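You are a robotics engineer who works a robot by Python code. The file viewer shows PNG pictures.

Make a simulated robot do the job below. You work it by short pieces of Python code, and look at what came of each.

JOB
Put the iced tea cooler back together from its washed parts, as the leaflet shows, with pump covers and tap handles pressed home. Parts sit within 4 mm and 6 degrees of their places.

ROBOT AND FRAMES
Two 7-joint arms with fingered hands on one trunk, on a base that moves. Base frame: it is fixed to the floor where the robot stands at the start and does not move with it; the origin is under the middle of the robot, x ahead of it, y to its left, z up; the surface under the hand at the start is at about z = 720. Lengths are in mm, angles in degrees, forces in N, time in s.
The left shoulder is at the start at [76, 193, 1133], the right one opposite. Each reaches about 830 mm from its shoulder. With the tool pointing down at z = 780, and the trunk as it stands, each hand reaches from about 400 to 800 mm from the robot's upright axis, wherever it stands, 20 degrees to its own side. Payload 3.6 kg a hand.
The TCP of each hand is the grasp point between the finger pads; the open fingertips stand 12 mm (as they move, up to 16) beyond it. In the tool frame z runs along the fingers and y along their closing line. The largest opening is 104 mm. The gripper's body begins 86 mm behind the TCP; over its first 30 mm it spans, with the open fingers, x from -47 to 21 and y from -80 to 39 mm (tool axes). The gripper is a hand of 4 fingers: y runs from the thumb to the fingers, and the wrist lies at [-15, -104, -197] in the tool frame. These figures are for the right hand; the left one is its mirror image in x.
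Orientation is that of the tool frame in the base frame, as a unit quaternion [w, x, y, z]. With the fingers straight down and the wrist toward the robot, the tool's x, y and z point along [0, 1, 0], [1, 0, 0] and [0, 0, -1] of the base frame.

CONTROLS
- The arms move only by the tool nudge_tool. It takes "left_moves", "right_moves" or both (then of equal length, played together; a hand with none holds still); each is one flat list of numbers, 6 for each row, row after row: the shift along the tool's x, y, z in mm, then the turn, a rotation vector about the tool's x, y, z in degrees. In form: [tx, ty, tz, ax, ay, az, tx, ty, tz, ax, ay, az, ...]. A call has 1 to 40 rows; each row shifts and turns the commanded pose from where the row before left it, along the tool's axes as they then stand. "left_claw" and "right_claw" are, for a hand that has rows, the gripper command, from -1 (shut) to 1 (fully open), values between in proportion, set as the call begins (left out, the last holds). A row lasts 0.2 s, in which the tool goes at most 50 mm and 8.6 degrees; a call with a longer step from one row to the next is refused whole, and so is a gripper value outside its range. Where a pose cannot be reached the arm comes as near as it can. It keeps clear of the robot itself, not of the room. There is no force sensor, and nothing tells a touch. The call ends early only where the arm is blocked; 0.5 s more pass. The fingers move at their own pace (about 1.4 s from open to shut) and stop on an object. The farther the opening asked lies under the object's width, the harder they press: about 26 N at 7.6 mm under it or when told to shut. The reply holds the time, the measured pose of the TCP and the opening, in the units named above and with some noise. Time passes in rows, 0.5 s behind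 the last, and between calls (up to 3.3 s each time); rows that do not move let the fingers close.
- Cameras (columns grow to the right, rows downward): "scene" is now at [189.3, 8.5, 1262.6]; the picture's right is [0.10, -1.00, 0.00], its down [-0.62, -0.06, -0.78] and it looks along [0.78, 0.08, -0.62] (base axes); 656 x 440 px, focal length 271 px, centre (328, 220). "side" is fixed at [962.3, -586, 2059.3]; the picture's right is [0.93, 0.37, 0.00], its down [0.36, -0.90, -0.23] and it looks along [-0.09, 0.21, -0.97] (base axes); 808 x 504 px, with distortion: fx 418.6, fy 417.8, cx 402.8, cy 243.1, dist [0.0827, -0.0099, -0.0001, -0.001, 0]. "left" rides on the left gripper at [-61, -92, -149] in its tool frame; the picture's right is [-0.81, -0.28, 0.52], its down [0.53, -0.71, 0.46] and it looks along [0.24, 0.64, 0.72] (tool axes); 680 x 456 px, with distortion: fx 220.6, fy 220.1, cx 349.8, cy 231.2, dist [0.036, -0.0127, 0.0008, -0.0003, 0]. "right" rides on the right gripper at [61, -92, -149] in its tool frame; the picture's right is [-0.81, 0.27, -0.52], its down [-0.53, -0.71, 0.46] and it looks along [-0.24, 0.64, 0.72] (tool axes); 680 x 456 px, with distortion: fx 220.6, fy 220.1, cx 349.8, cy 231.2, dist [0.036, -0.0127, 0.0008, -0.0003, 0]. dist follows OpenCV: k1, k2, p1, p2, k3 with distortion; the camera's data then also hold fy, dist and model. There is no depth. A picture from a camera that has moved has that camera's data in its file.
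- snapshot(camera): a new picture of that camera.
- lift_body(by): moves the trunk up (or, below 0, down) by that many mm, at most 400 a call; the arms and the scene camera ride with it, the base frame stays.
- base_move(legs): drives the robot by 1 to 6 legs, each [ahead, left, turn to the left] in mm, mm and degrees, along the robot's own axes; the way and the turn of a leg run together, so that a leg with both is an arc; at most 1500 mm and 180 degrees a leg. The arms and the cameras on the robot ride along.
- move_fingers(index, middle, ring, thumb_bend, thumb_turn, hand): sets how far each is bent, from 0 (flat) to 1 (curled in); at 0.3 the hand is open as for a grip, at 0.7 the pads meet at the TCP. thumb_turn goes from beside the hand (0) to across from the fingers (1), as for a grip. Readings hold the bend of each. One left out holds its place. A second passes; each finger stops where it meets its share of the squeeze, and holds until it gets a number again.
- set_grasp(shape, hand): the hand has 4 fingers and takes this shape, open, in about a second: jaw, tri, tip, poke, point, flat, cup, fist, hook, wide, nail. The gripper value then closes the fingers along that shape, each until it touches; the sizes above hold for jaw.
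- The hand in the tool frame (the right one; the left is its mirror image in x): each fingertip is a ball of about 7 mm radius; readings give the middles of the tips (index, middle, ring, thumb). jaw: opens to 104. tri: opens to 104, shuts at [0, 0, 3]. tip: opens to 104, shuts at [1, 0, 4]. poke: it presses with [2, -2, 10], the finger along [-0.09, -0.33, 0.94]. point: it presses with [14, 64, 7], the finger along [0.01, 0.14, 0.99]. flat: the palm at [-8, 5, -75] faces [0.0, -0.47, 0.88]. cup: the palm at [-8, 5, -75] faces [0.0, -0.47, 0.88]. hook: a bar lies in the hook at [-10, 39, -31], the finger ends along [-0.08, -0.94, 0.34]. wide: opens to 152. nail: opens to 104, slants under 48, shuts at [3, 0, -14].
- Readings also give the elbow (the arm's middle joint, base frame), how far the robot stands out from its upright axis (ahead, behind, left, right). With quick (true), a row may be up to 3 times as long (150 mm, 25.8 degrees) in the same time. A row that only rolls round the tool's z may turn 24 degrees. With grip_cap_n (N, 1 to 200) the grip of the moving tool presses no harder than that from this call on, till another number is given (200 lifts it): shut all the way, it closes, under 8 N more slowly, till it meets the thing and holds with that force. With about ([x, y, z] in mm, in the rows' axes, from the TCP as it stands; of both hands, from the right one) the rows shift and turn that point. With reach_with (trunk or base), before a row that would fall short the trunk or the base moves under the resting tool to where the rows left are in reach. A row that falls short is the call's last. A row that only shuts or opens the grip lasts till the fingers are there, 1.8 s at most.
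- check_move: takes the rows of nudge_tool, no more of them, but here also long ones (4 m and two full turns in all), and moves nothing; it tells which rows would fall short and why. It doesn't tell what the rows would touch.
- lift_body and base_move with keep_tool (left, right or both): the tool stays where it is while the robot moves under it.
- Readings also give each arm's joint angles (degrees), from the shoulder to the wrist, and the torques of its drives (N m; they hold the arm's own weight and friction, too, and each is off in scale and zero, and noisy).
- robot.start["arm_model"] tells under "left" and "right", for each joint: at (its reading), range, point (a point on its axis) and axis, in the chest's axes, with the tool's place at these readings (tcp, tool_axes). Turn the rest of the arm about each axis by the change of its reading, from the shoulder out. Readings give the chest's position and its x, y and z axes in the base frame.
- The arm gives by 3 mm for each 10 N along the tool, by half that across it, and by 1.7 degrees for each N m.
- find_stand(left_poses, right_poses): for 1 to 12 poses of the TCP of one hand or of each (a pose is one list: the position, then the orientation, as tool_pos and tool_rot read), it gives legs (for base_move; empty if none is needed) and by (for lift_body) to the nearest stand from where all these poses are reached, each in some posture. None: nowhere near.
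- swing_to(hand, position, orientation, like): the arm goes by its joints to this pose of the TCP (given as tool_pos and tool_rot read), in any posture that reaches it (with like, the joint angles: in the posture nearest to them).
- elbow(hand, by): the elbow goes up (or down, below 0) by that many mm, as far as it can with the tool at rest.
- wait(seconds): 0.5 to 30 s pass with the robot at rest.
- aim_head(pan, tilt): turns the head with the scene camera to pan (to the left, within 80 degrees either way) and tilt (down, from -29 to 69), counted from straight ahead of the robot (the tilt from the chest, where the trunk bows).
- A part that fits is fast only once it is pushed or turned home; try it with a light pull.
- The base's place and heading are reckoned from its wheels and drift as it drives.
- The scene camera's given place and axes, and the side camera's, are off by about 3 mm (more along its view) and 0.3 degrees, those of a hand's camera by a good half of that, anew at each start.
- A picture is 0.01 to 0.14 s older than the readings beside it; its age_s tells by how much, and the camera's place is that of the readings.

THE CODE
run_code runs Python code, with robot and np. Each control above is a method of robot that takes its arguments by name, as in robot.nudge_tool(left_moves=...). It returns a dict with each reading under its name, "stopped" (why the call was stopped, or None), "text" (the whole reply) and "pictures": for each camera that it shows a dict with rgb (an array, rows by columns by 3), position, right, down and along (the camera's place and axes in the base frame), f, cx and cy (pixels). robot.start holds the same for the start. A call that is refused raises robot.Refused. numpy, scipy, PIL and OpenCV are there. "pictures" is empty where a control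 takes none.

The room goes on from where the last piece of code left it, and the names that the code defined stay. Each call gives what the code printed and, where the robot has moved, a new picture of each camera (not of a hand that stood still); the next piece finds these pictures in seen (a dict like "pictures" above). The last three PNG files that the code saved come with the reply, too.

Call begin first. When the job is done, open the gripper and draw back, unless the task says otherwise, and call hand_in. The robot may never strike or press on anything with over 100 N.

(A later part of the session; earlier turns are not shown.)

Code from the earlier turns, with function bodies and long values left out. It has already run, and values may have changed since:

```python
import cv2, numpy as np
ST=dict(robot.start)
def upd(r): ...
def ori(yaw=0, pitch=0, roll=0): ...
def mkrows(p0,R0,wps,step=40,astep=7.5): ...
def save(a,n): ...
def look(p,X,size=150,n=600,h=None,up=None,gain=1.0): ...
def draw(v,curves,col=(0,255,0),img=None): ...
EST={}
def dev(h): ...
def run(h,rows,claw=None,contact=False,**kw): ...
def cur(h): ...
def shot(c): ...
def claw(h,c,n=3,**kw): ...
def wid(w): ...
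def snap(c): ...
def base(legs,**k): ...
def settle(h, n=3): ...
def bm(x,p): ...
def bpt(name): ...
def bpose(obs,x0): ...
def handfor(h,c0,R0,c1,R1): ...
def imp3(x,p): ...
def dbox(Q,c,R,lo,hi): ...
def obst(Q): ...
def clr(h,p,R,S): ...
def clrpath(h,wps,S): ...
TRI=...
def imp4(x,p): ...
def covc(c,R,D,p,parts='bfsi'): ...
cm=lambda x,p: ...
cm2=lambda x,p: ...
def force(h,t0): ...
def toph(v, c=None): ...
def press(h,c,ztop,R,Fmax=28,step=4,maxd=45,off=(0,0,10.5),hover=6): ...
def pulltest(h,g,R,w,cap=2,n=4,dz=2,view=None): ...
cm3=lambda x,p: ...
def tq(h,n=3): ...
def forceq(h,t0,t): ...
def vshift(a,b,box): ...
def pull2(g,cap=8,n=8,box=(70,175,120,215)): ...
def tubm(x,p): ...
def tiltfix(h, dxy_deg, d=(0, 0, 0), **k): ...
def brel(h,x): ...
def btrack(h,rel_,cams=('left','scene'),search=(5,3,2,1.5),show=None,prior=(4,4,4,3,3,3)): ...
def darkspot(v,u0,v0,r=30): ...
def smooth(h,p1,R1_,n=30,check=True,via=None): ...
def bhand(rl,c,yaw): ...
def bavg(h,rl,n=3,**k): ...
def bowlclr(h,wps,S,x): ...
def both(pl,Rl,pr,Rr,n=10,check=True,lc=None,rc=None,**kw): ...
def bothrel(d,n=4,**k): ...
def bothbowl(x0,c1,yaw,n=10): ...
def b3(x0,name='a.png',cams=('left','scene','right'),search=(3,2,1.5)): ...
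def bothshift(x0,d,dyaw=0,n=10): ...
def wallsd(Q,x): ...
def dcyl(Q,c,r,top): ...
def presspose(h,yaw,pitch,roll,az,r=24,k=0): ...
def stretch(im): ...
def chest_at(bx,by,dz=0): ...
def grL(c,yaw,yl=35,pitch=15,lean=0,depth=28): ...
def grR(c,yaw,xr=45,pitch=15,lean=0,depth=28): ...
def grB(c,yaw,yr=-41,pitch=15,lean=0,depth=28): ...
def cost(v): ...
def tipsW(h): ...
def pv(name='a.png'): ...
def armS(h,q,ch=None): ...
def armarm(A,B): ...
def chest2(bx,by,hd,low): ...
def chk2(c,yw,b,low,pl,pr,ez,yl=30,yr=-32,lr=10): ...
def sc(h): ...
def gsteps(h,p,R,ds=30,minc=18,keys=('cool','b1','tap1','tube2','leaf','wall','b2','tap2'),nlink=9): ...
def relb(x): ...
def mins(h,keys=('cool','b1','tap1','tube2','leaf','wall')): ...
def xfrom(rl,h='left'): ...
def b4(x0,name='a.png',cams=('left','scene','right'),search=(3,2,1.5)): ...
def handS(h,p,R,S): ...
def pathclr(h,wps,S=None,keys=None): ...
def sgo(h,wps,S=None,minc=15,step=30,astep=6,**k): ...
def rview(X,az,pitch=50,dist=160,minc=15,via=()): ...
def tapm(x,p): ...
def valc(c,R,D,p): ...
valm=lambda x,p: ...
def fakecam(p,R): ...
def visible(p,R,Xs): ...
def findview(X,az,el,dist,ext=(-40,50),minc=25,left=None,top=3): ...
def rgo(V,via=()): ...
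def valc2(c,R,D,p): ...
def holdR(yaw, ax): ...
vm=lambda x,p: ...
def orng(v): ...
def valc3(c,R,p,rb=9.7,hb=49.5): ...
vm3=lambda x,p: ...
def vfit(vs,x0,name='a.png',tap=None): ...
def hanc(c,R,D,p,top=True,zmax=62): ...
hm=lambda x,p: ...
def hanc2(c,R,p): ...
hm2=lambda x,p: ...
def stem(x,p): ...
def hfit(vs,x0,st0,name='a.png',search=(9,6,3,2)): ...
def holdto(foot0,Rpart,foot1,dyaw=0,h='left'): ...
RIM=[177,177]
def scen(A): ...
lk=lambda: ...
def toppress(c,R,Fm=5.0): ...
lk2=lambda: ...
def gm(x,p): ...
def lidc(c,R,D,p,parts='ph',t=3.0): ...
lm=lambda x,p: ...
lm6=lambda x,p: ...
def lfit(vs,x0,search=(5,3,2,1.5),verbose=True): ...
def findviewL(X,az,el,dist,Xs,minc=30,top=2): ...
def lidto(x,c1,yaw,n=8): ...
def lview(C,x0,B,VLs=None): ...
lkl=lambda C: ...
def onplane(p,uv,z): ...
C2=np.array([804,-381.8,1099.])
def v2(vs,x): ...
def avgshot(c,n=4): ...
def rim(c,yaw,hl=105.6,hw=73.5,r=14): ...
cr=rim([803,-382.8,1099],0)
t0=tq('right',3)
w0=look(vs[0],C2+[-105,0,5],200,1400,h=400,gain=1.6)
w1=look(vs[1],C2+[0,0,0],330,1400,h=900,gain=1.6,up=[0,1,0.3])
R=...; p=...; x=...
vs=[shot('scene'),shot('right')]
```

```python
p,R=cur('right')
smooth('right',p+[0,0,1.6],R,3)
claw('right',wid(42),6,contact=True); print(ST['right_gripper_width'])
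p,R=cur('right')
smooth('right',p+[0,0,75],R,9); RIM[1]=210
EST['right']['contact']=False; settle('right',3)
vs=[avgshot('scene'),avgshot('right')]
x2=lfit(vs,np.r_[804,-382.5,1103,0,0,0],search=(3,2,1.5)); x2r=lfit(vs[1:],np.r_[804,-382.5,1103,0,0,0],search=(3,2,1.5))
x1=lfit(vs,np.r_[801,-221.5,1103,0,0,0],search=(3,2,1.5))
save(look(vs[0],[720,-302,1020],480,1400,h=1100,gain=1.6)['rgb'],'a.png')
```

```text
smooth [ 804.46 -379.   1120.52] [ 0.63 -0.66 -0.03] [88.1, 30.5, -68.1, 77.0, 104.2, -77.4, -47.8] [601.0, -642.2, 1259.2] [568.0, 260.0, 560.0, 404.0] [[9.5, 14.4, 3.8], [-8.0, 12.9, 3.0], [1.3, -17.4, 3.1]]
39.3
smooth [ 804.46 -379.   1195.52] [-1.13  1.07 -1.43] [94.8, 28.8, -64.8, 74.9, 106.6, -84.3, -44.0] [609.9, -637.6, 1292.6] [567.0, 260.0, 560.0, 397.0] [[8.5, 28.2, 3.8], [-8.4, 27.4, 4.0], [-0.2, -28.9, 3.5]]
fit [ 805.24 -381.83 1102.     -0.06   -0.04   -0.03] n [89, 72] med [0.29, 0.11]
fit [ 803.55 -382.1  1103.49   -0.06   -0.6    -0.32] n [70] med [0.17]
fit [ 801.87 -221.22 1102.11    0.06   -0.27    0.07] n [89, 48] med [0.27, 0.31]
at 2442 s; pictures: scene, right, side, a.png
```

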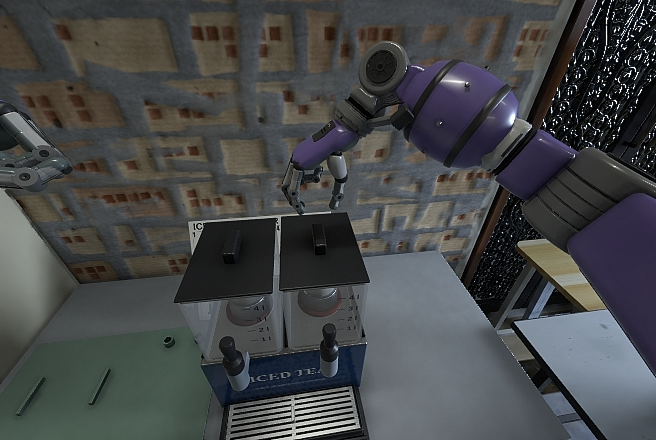

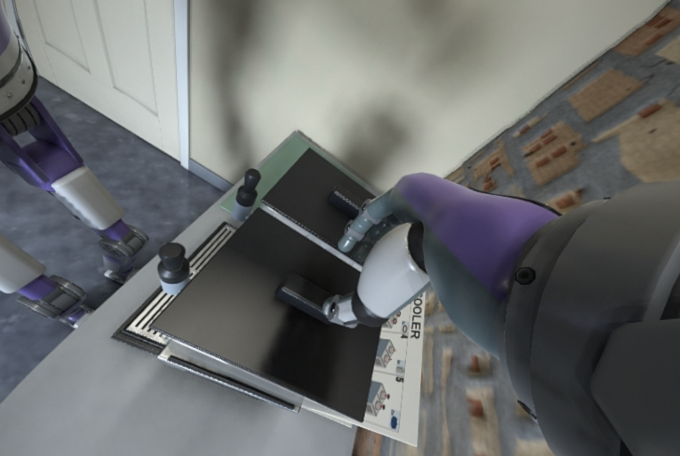

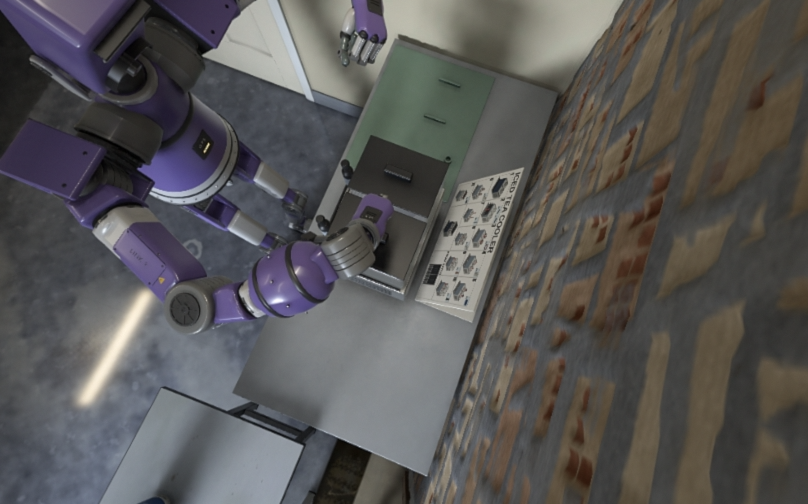

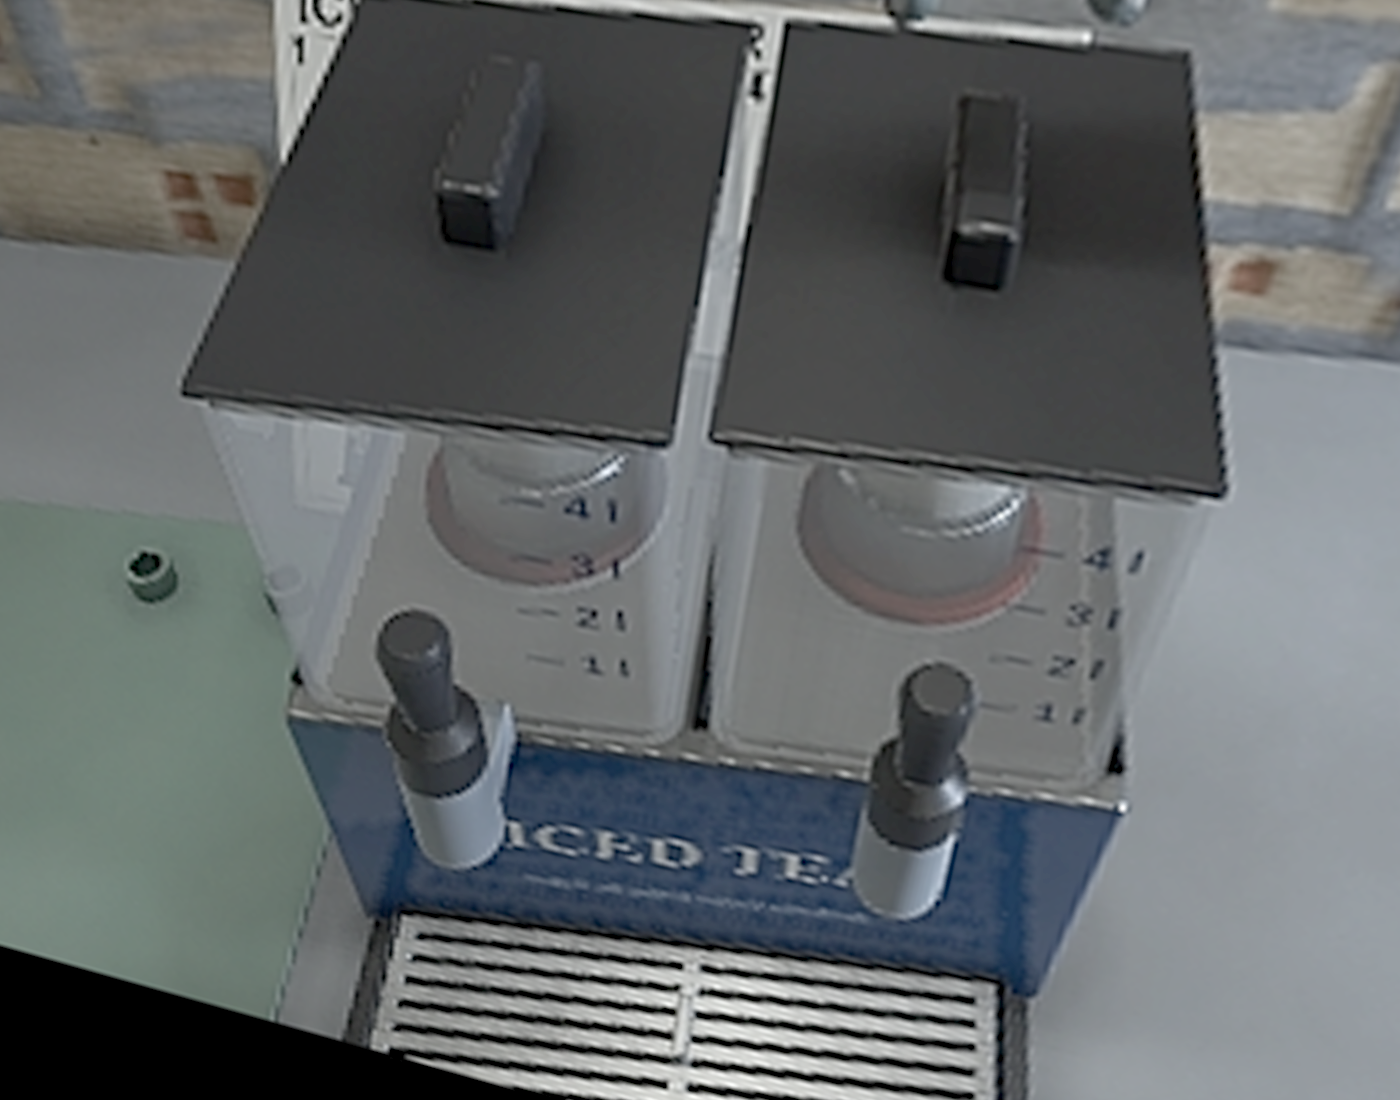

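```python
X=np.array([790,-382,1020.]); Xs=[[640,-382,1060],[640,-382,940],[910,-455,1130],[910,-455,920],[700,-455,1110]]
```

```text
at 2442 s; pictures: none, as the robot has not moved
```

```python
p,R=cur('right')
sgo('right',[(np.array([780,-560,1215.]),ori(75,10,0))],TRI,minc=40)
o1=findview([800,-382,1040],90,0,330,ext=(-110,80),minc=60)+findview([800,-382,1040],75,0,360,ext=(-110,80),minc=60)
Xs=[[650,-222,1060],[650,-222,940],[905,-147,1130],[905,-147,920],[700,-147,1110],[817,-221,1080]]
o2=findviewL([790,-222,1030],-90,0,330,Xs,minc=60)+findviewL([790,-222,1030],-75,0,330,Xs,minc=60)
```

```text
clr (52, 'b2', 2, 0)
right [87.0, 58.2, -54.8, 85.3, 116.1, -81.7, -46.6] [508.0, -763.5, 1277.4] (100, 'b2', 9)
90 0 330 none 70
75 0 360 (75, 20, 0, 124) [ 802. -613.  931.] [ 55.  48. -50.  53. 124. -72. -94.]
75 0 360 (85, 20, -20, 125) [ 826. -613.  959.] [  51.   52.  -44.   64.  124.  -63. -106.]
75 0 360 (65, 20, 20, 117) [ 773. -604.  920.] [ 57.  43. -52.  42. 126. -82. -84.]
-90 0 330 none 3
-75 0 330 none 1
at 2444 s; pictures: scene, right, side
```

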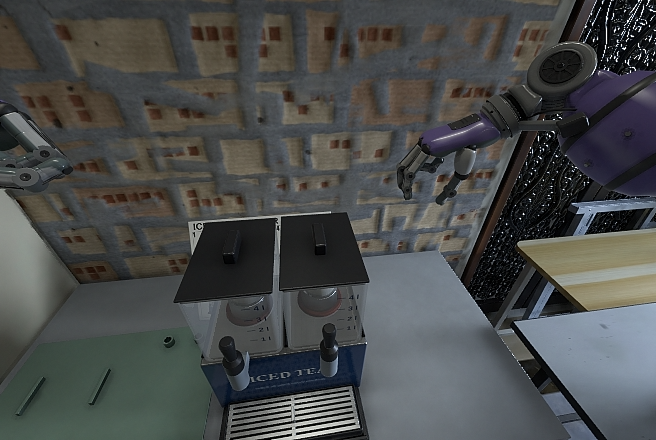

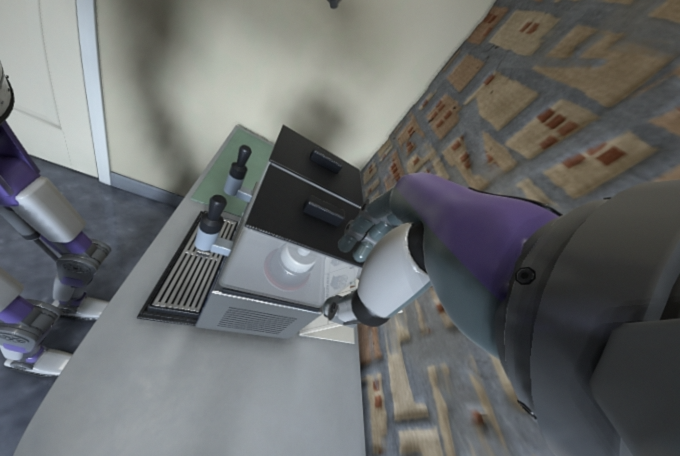

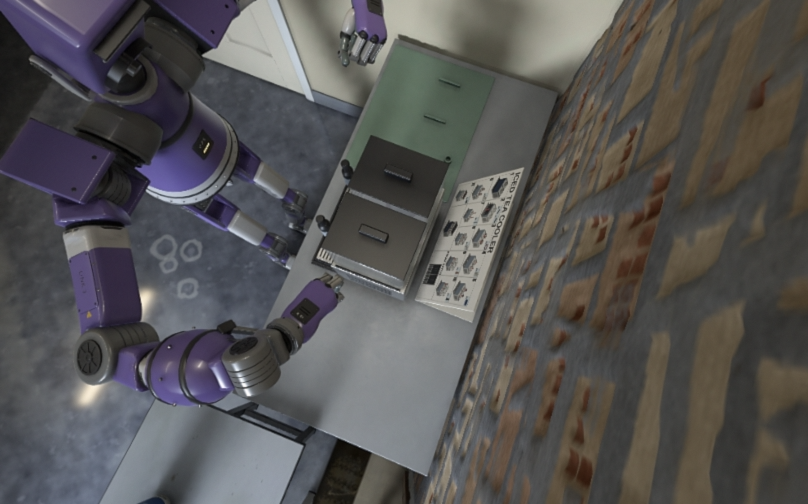

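```python
Rv=ori(75,20,0)
sgo('right',[(np.array([802,-613,1150.]),Rv),(np.array([802,-613,991.]),Rv)],TRI,minc=60)
settle('right',2); ra=avgshot('right'); print(ra['position'])
sgo('right',[(np.array([802,-613,915.]),Rv)],TRI,minc=60)
settle('right',2); rb=avgshot('right'); print(rb['position'])
save(look(ra,[790,-420,1040],400,1400,h=900,gain=1.4)['rgb'],'a.png')
save(look(rb,[780,-420,1000],400,1400,h=1000,gain=1.4)['rgb'],'b.png')
```

```text
clr (97, 'b2', 0, 0)
right [60.3, 53.4, -53.4, 61.6, 126.4, -71.4, -86.6] [496.2, -748.0, 1187.9] (105, 'b2', 12)
[ 708.93 -730.45 1099.49]
clr (101, 'cool', 0, 0)
right [56.5, 46.4, -53.7, 48.4, 127.4, -71.3, -98.4] [504.7, -720.6, 1158.3] (101, 'cool', 9)
[ 707.13 -731.63 1023.02]
at 2451 s; pictures: scene, right, side, a.png, b.png
```

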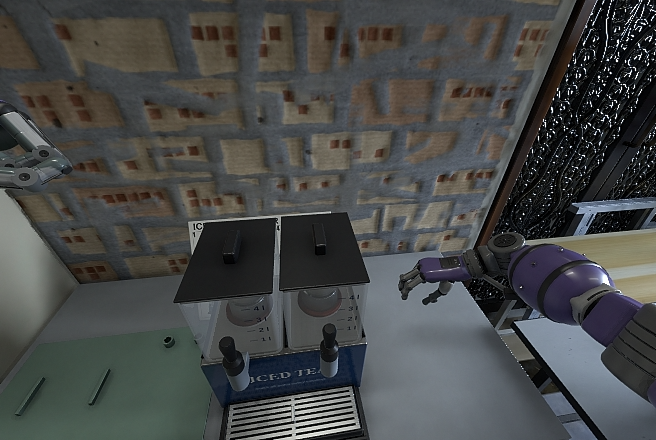

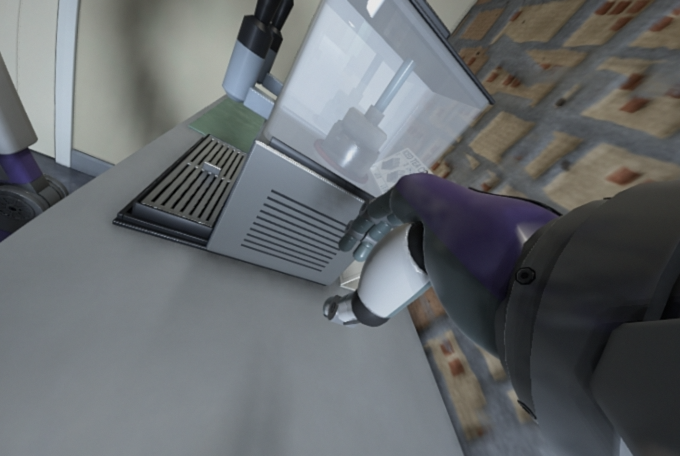

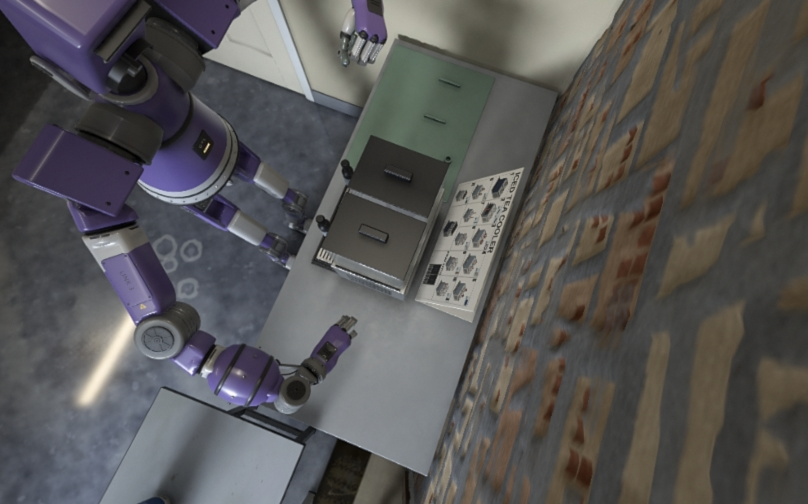

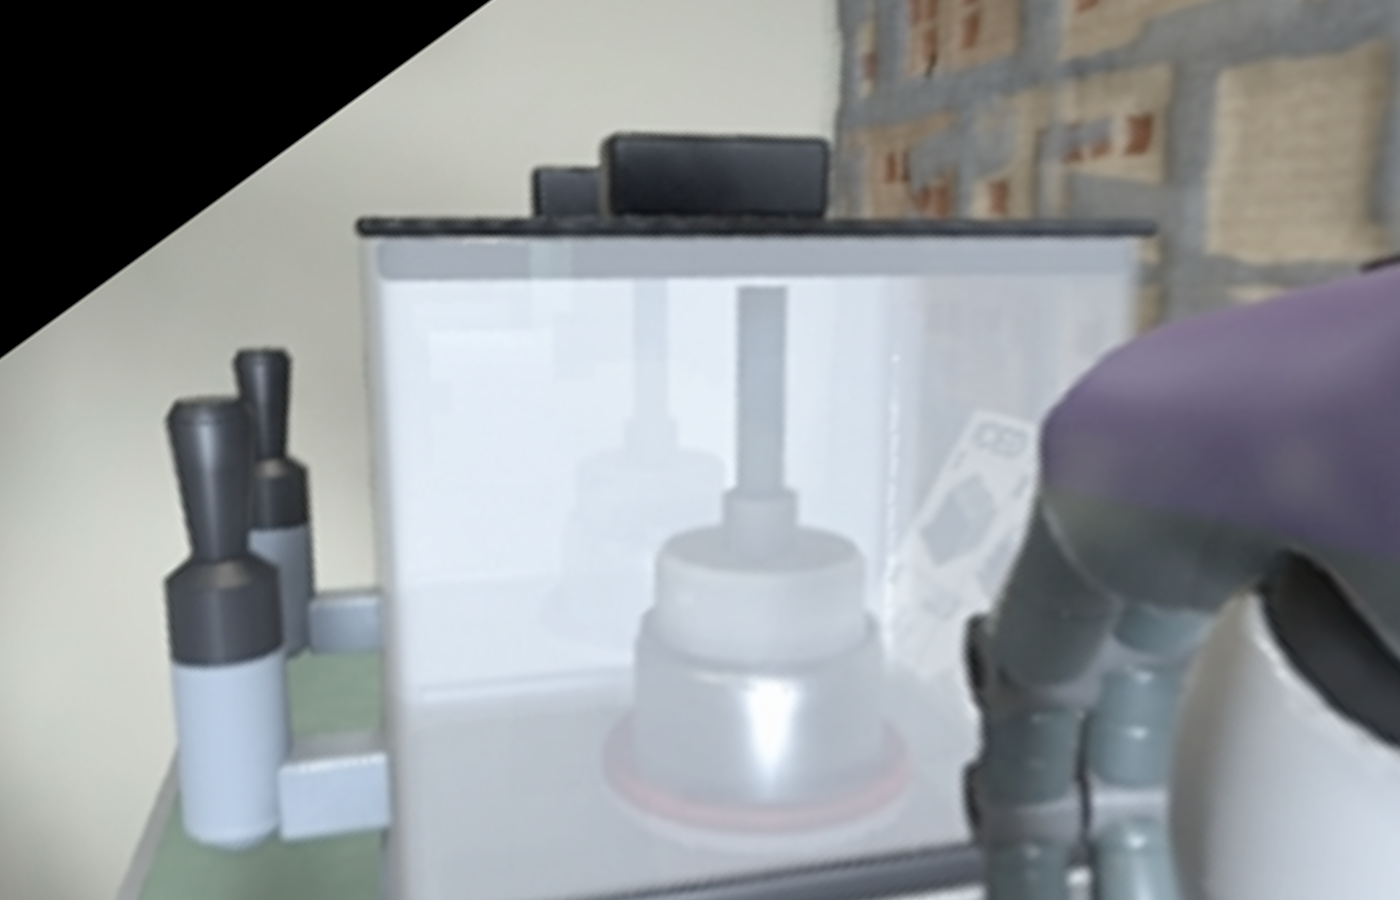

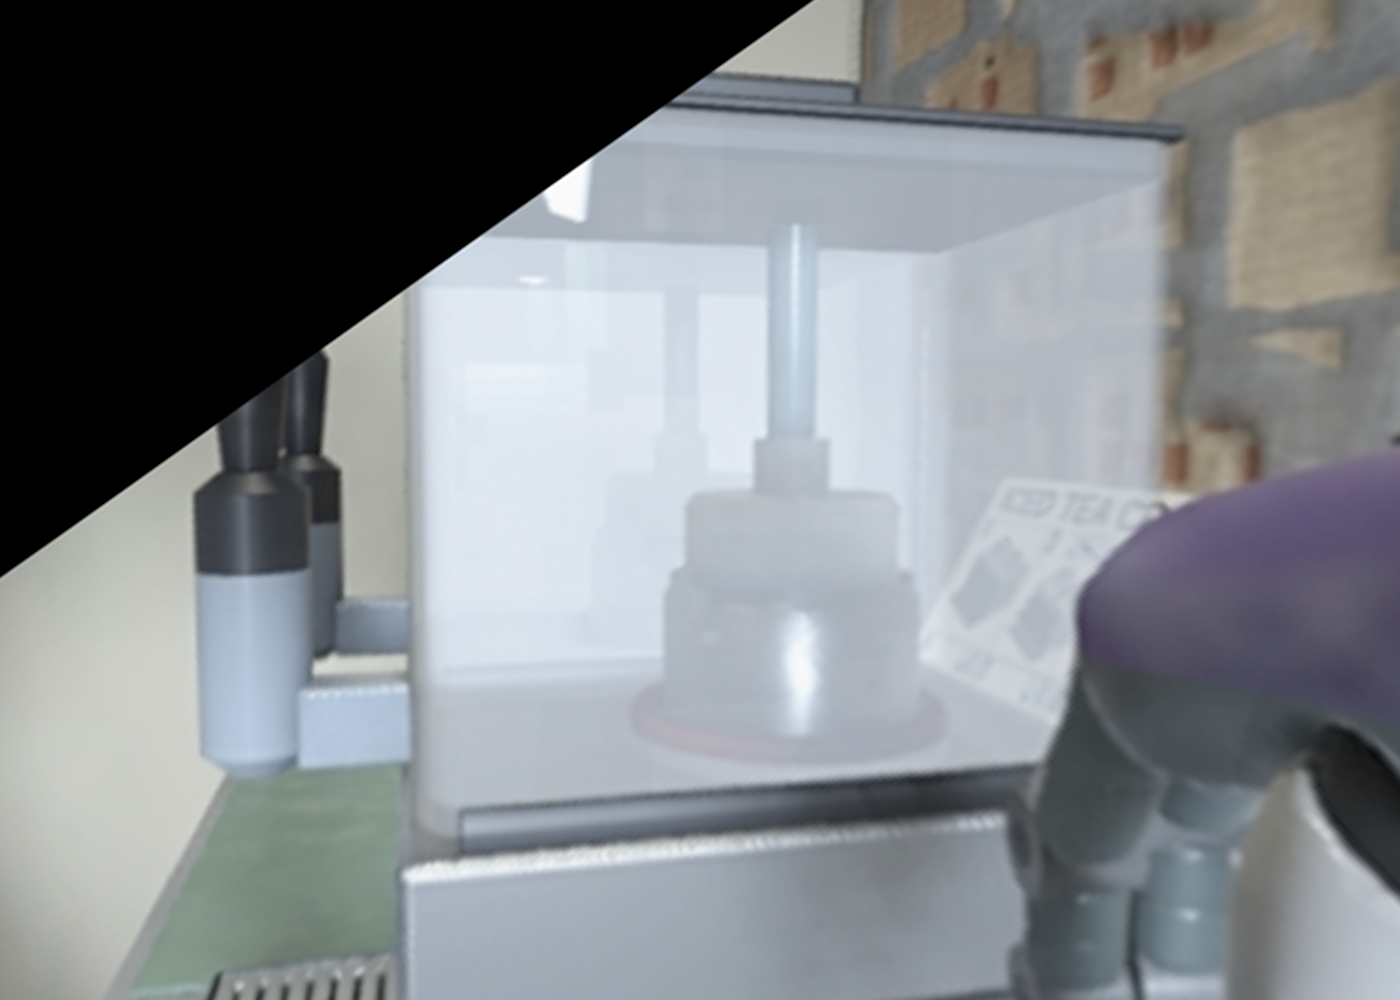

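```python
save(look(rb,[640,-330,745],260,1400,h=800,gain=1.5)['rgb'],'a.png')
s0=robot.start['pictures']['side']['rgb']; s1=snap('side')['rgb']
crop=lambda a: cv2.resize(a[20:504,100:620],None,fx=1.6,fy=1.6,interpolation=cv2.INTER_CUBIC)
save(np.hstack([crop(s0),crop(s1)]),'b.png')
```

```text
at 2451 s; pictures: a.png, b.png
```

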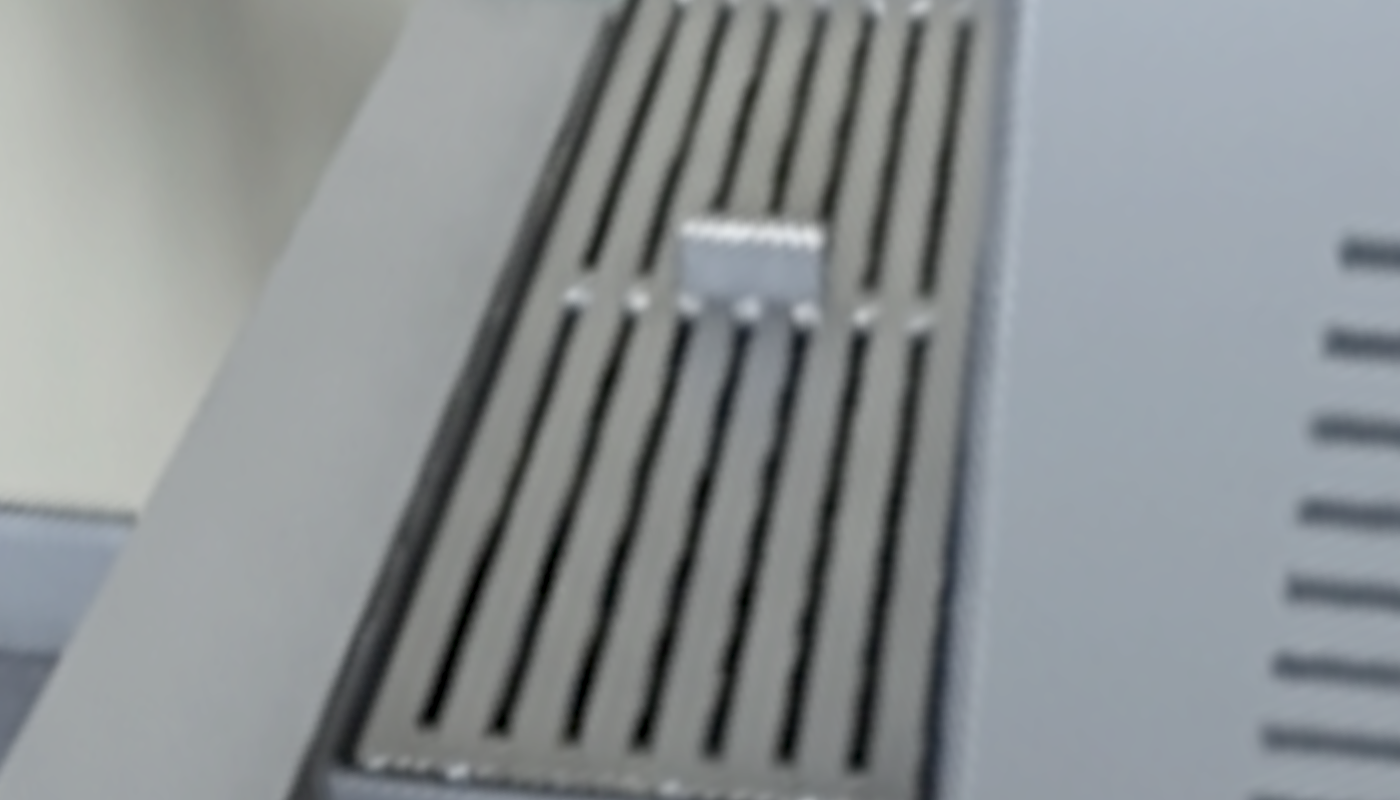

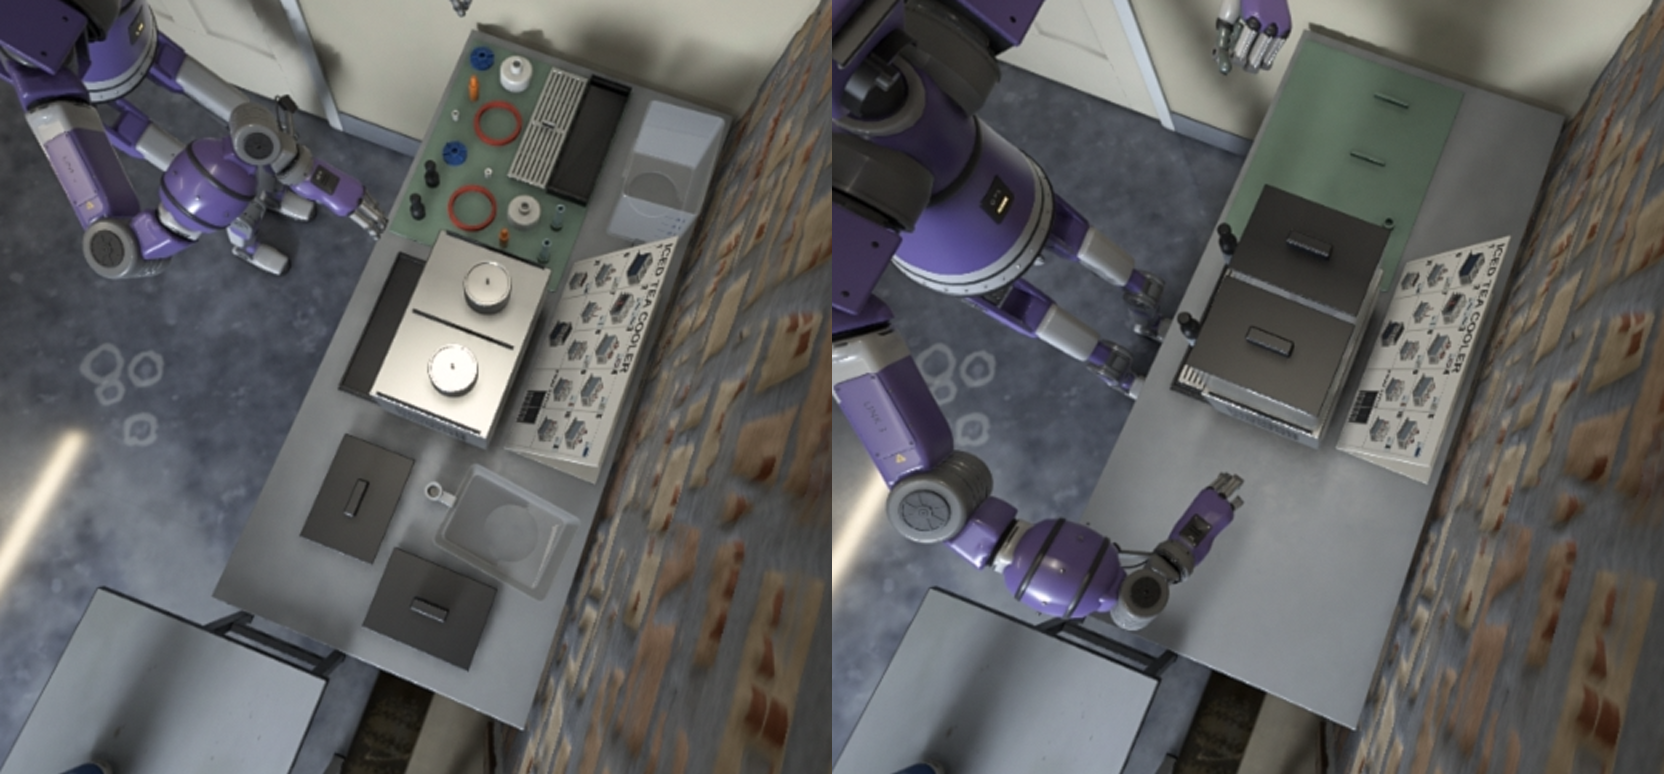

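```python
sgo('right',[(np.array([790,-640,1080.]),Rv)],TRI,minc=60)
base([[-200,0,0]])
upd(robot.set_grasp(shape='jaw',hand='left')); upd(robot.set_grasp(shape='jaw',hand='right'))
claw('right',1,4,grip_cap_n=200); claw('left',1,4)
print(ST['left_gripper_width'],ST['right_gripper_width'],cur('left')[0],cur('right')[0],mins('left',('cool','b1','tap1','b2','tap2','leaf','wall')),mins('right',('cool','b1','tap1','b2','tap2','leaf','wall')))
upd(robot.wait(seconds=3))
s=avgshot('scene')
save(look(s,[700,-302,930],560,1100,h=1100,gain=1.6)['rgb'],'a.png')
```

```text
clr (104, 'cool', 0, 0)
right [66.7, 61.7, -52.7, 68.9, 128.7, -76.2, -78.6] [476.9, -776.0, 1228.7] (133, 'b2', 12)
base None [104.7, -333.7, 1.4]
97.3 98.1 [ 458.72 -129.76 1311.44] [ 594.47 -642.42 1080.8 ] (262, 'wall', 2) (162, 'b2', 13)
at 2462 s; pictures: scene, right, left, side, a.png
```

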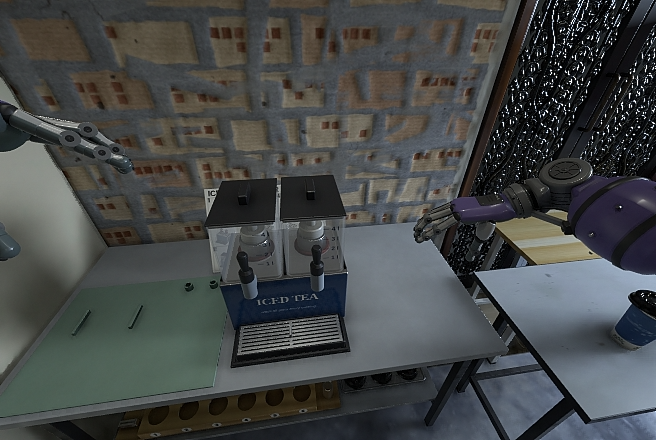

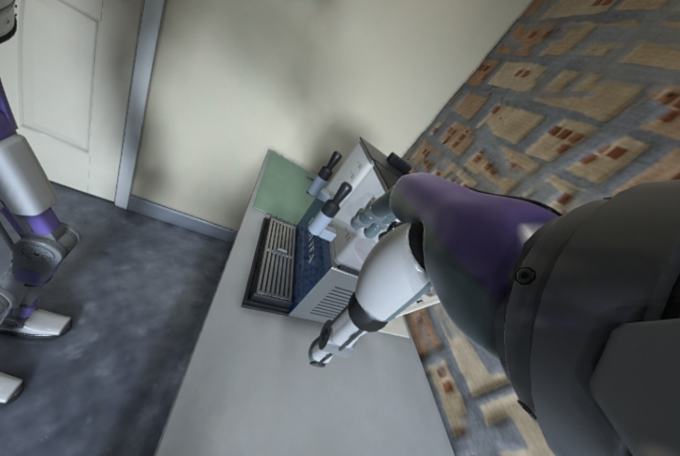

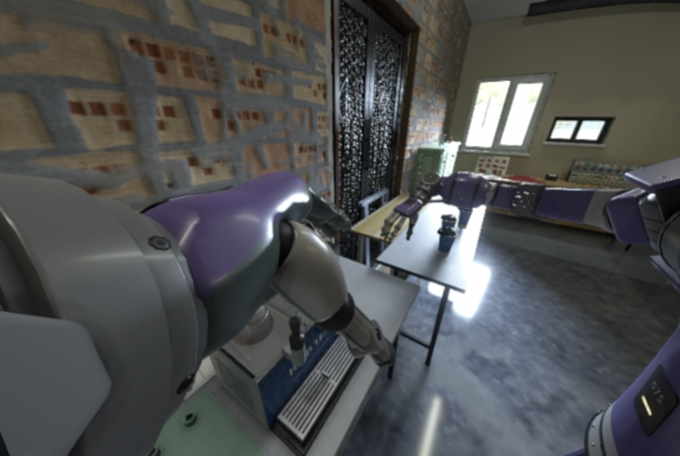

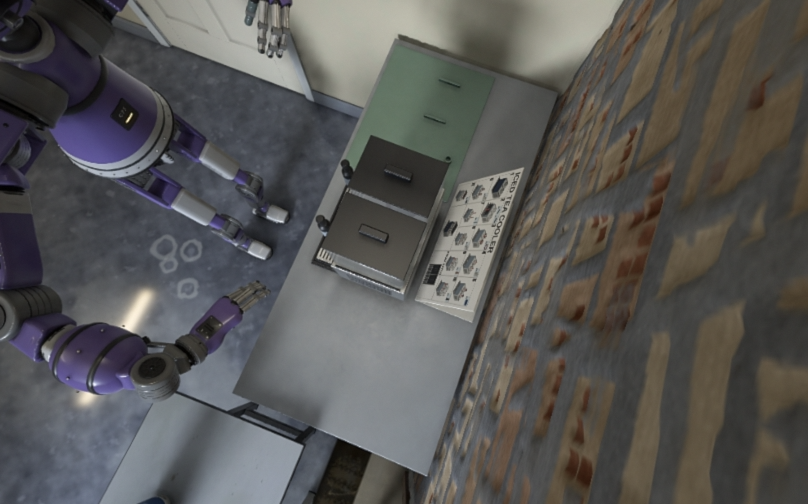

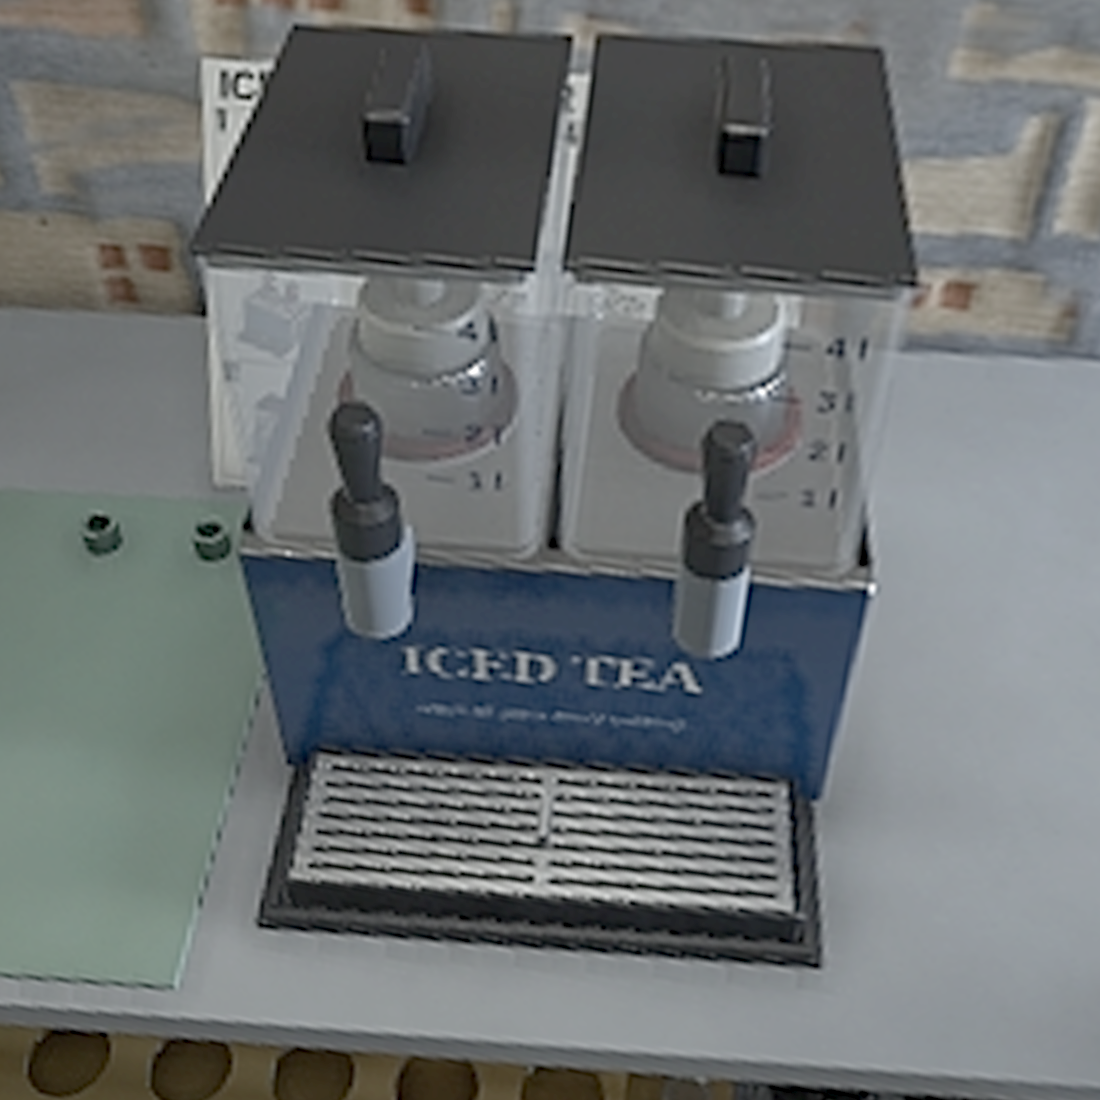

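Request:
hand_in()

```text
Handed in.
```

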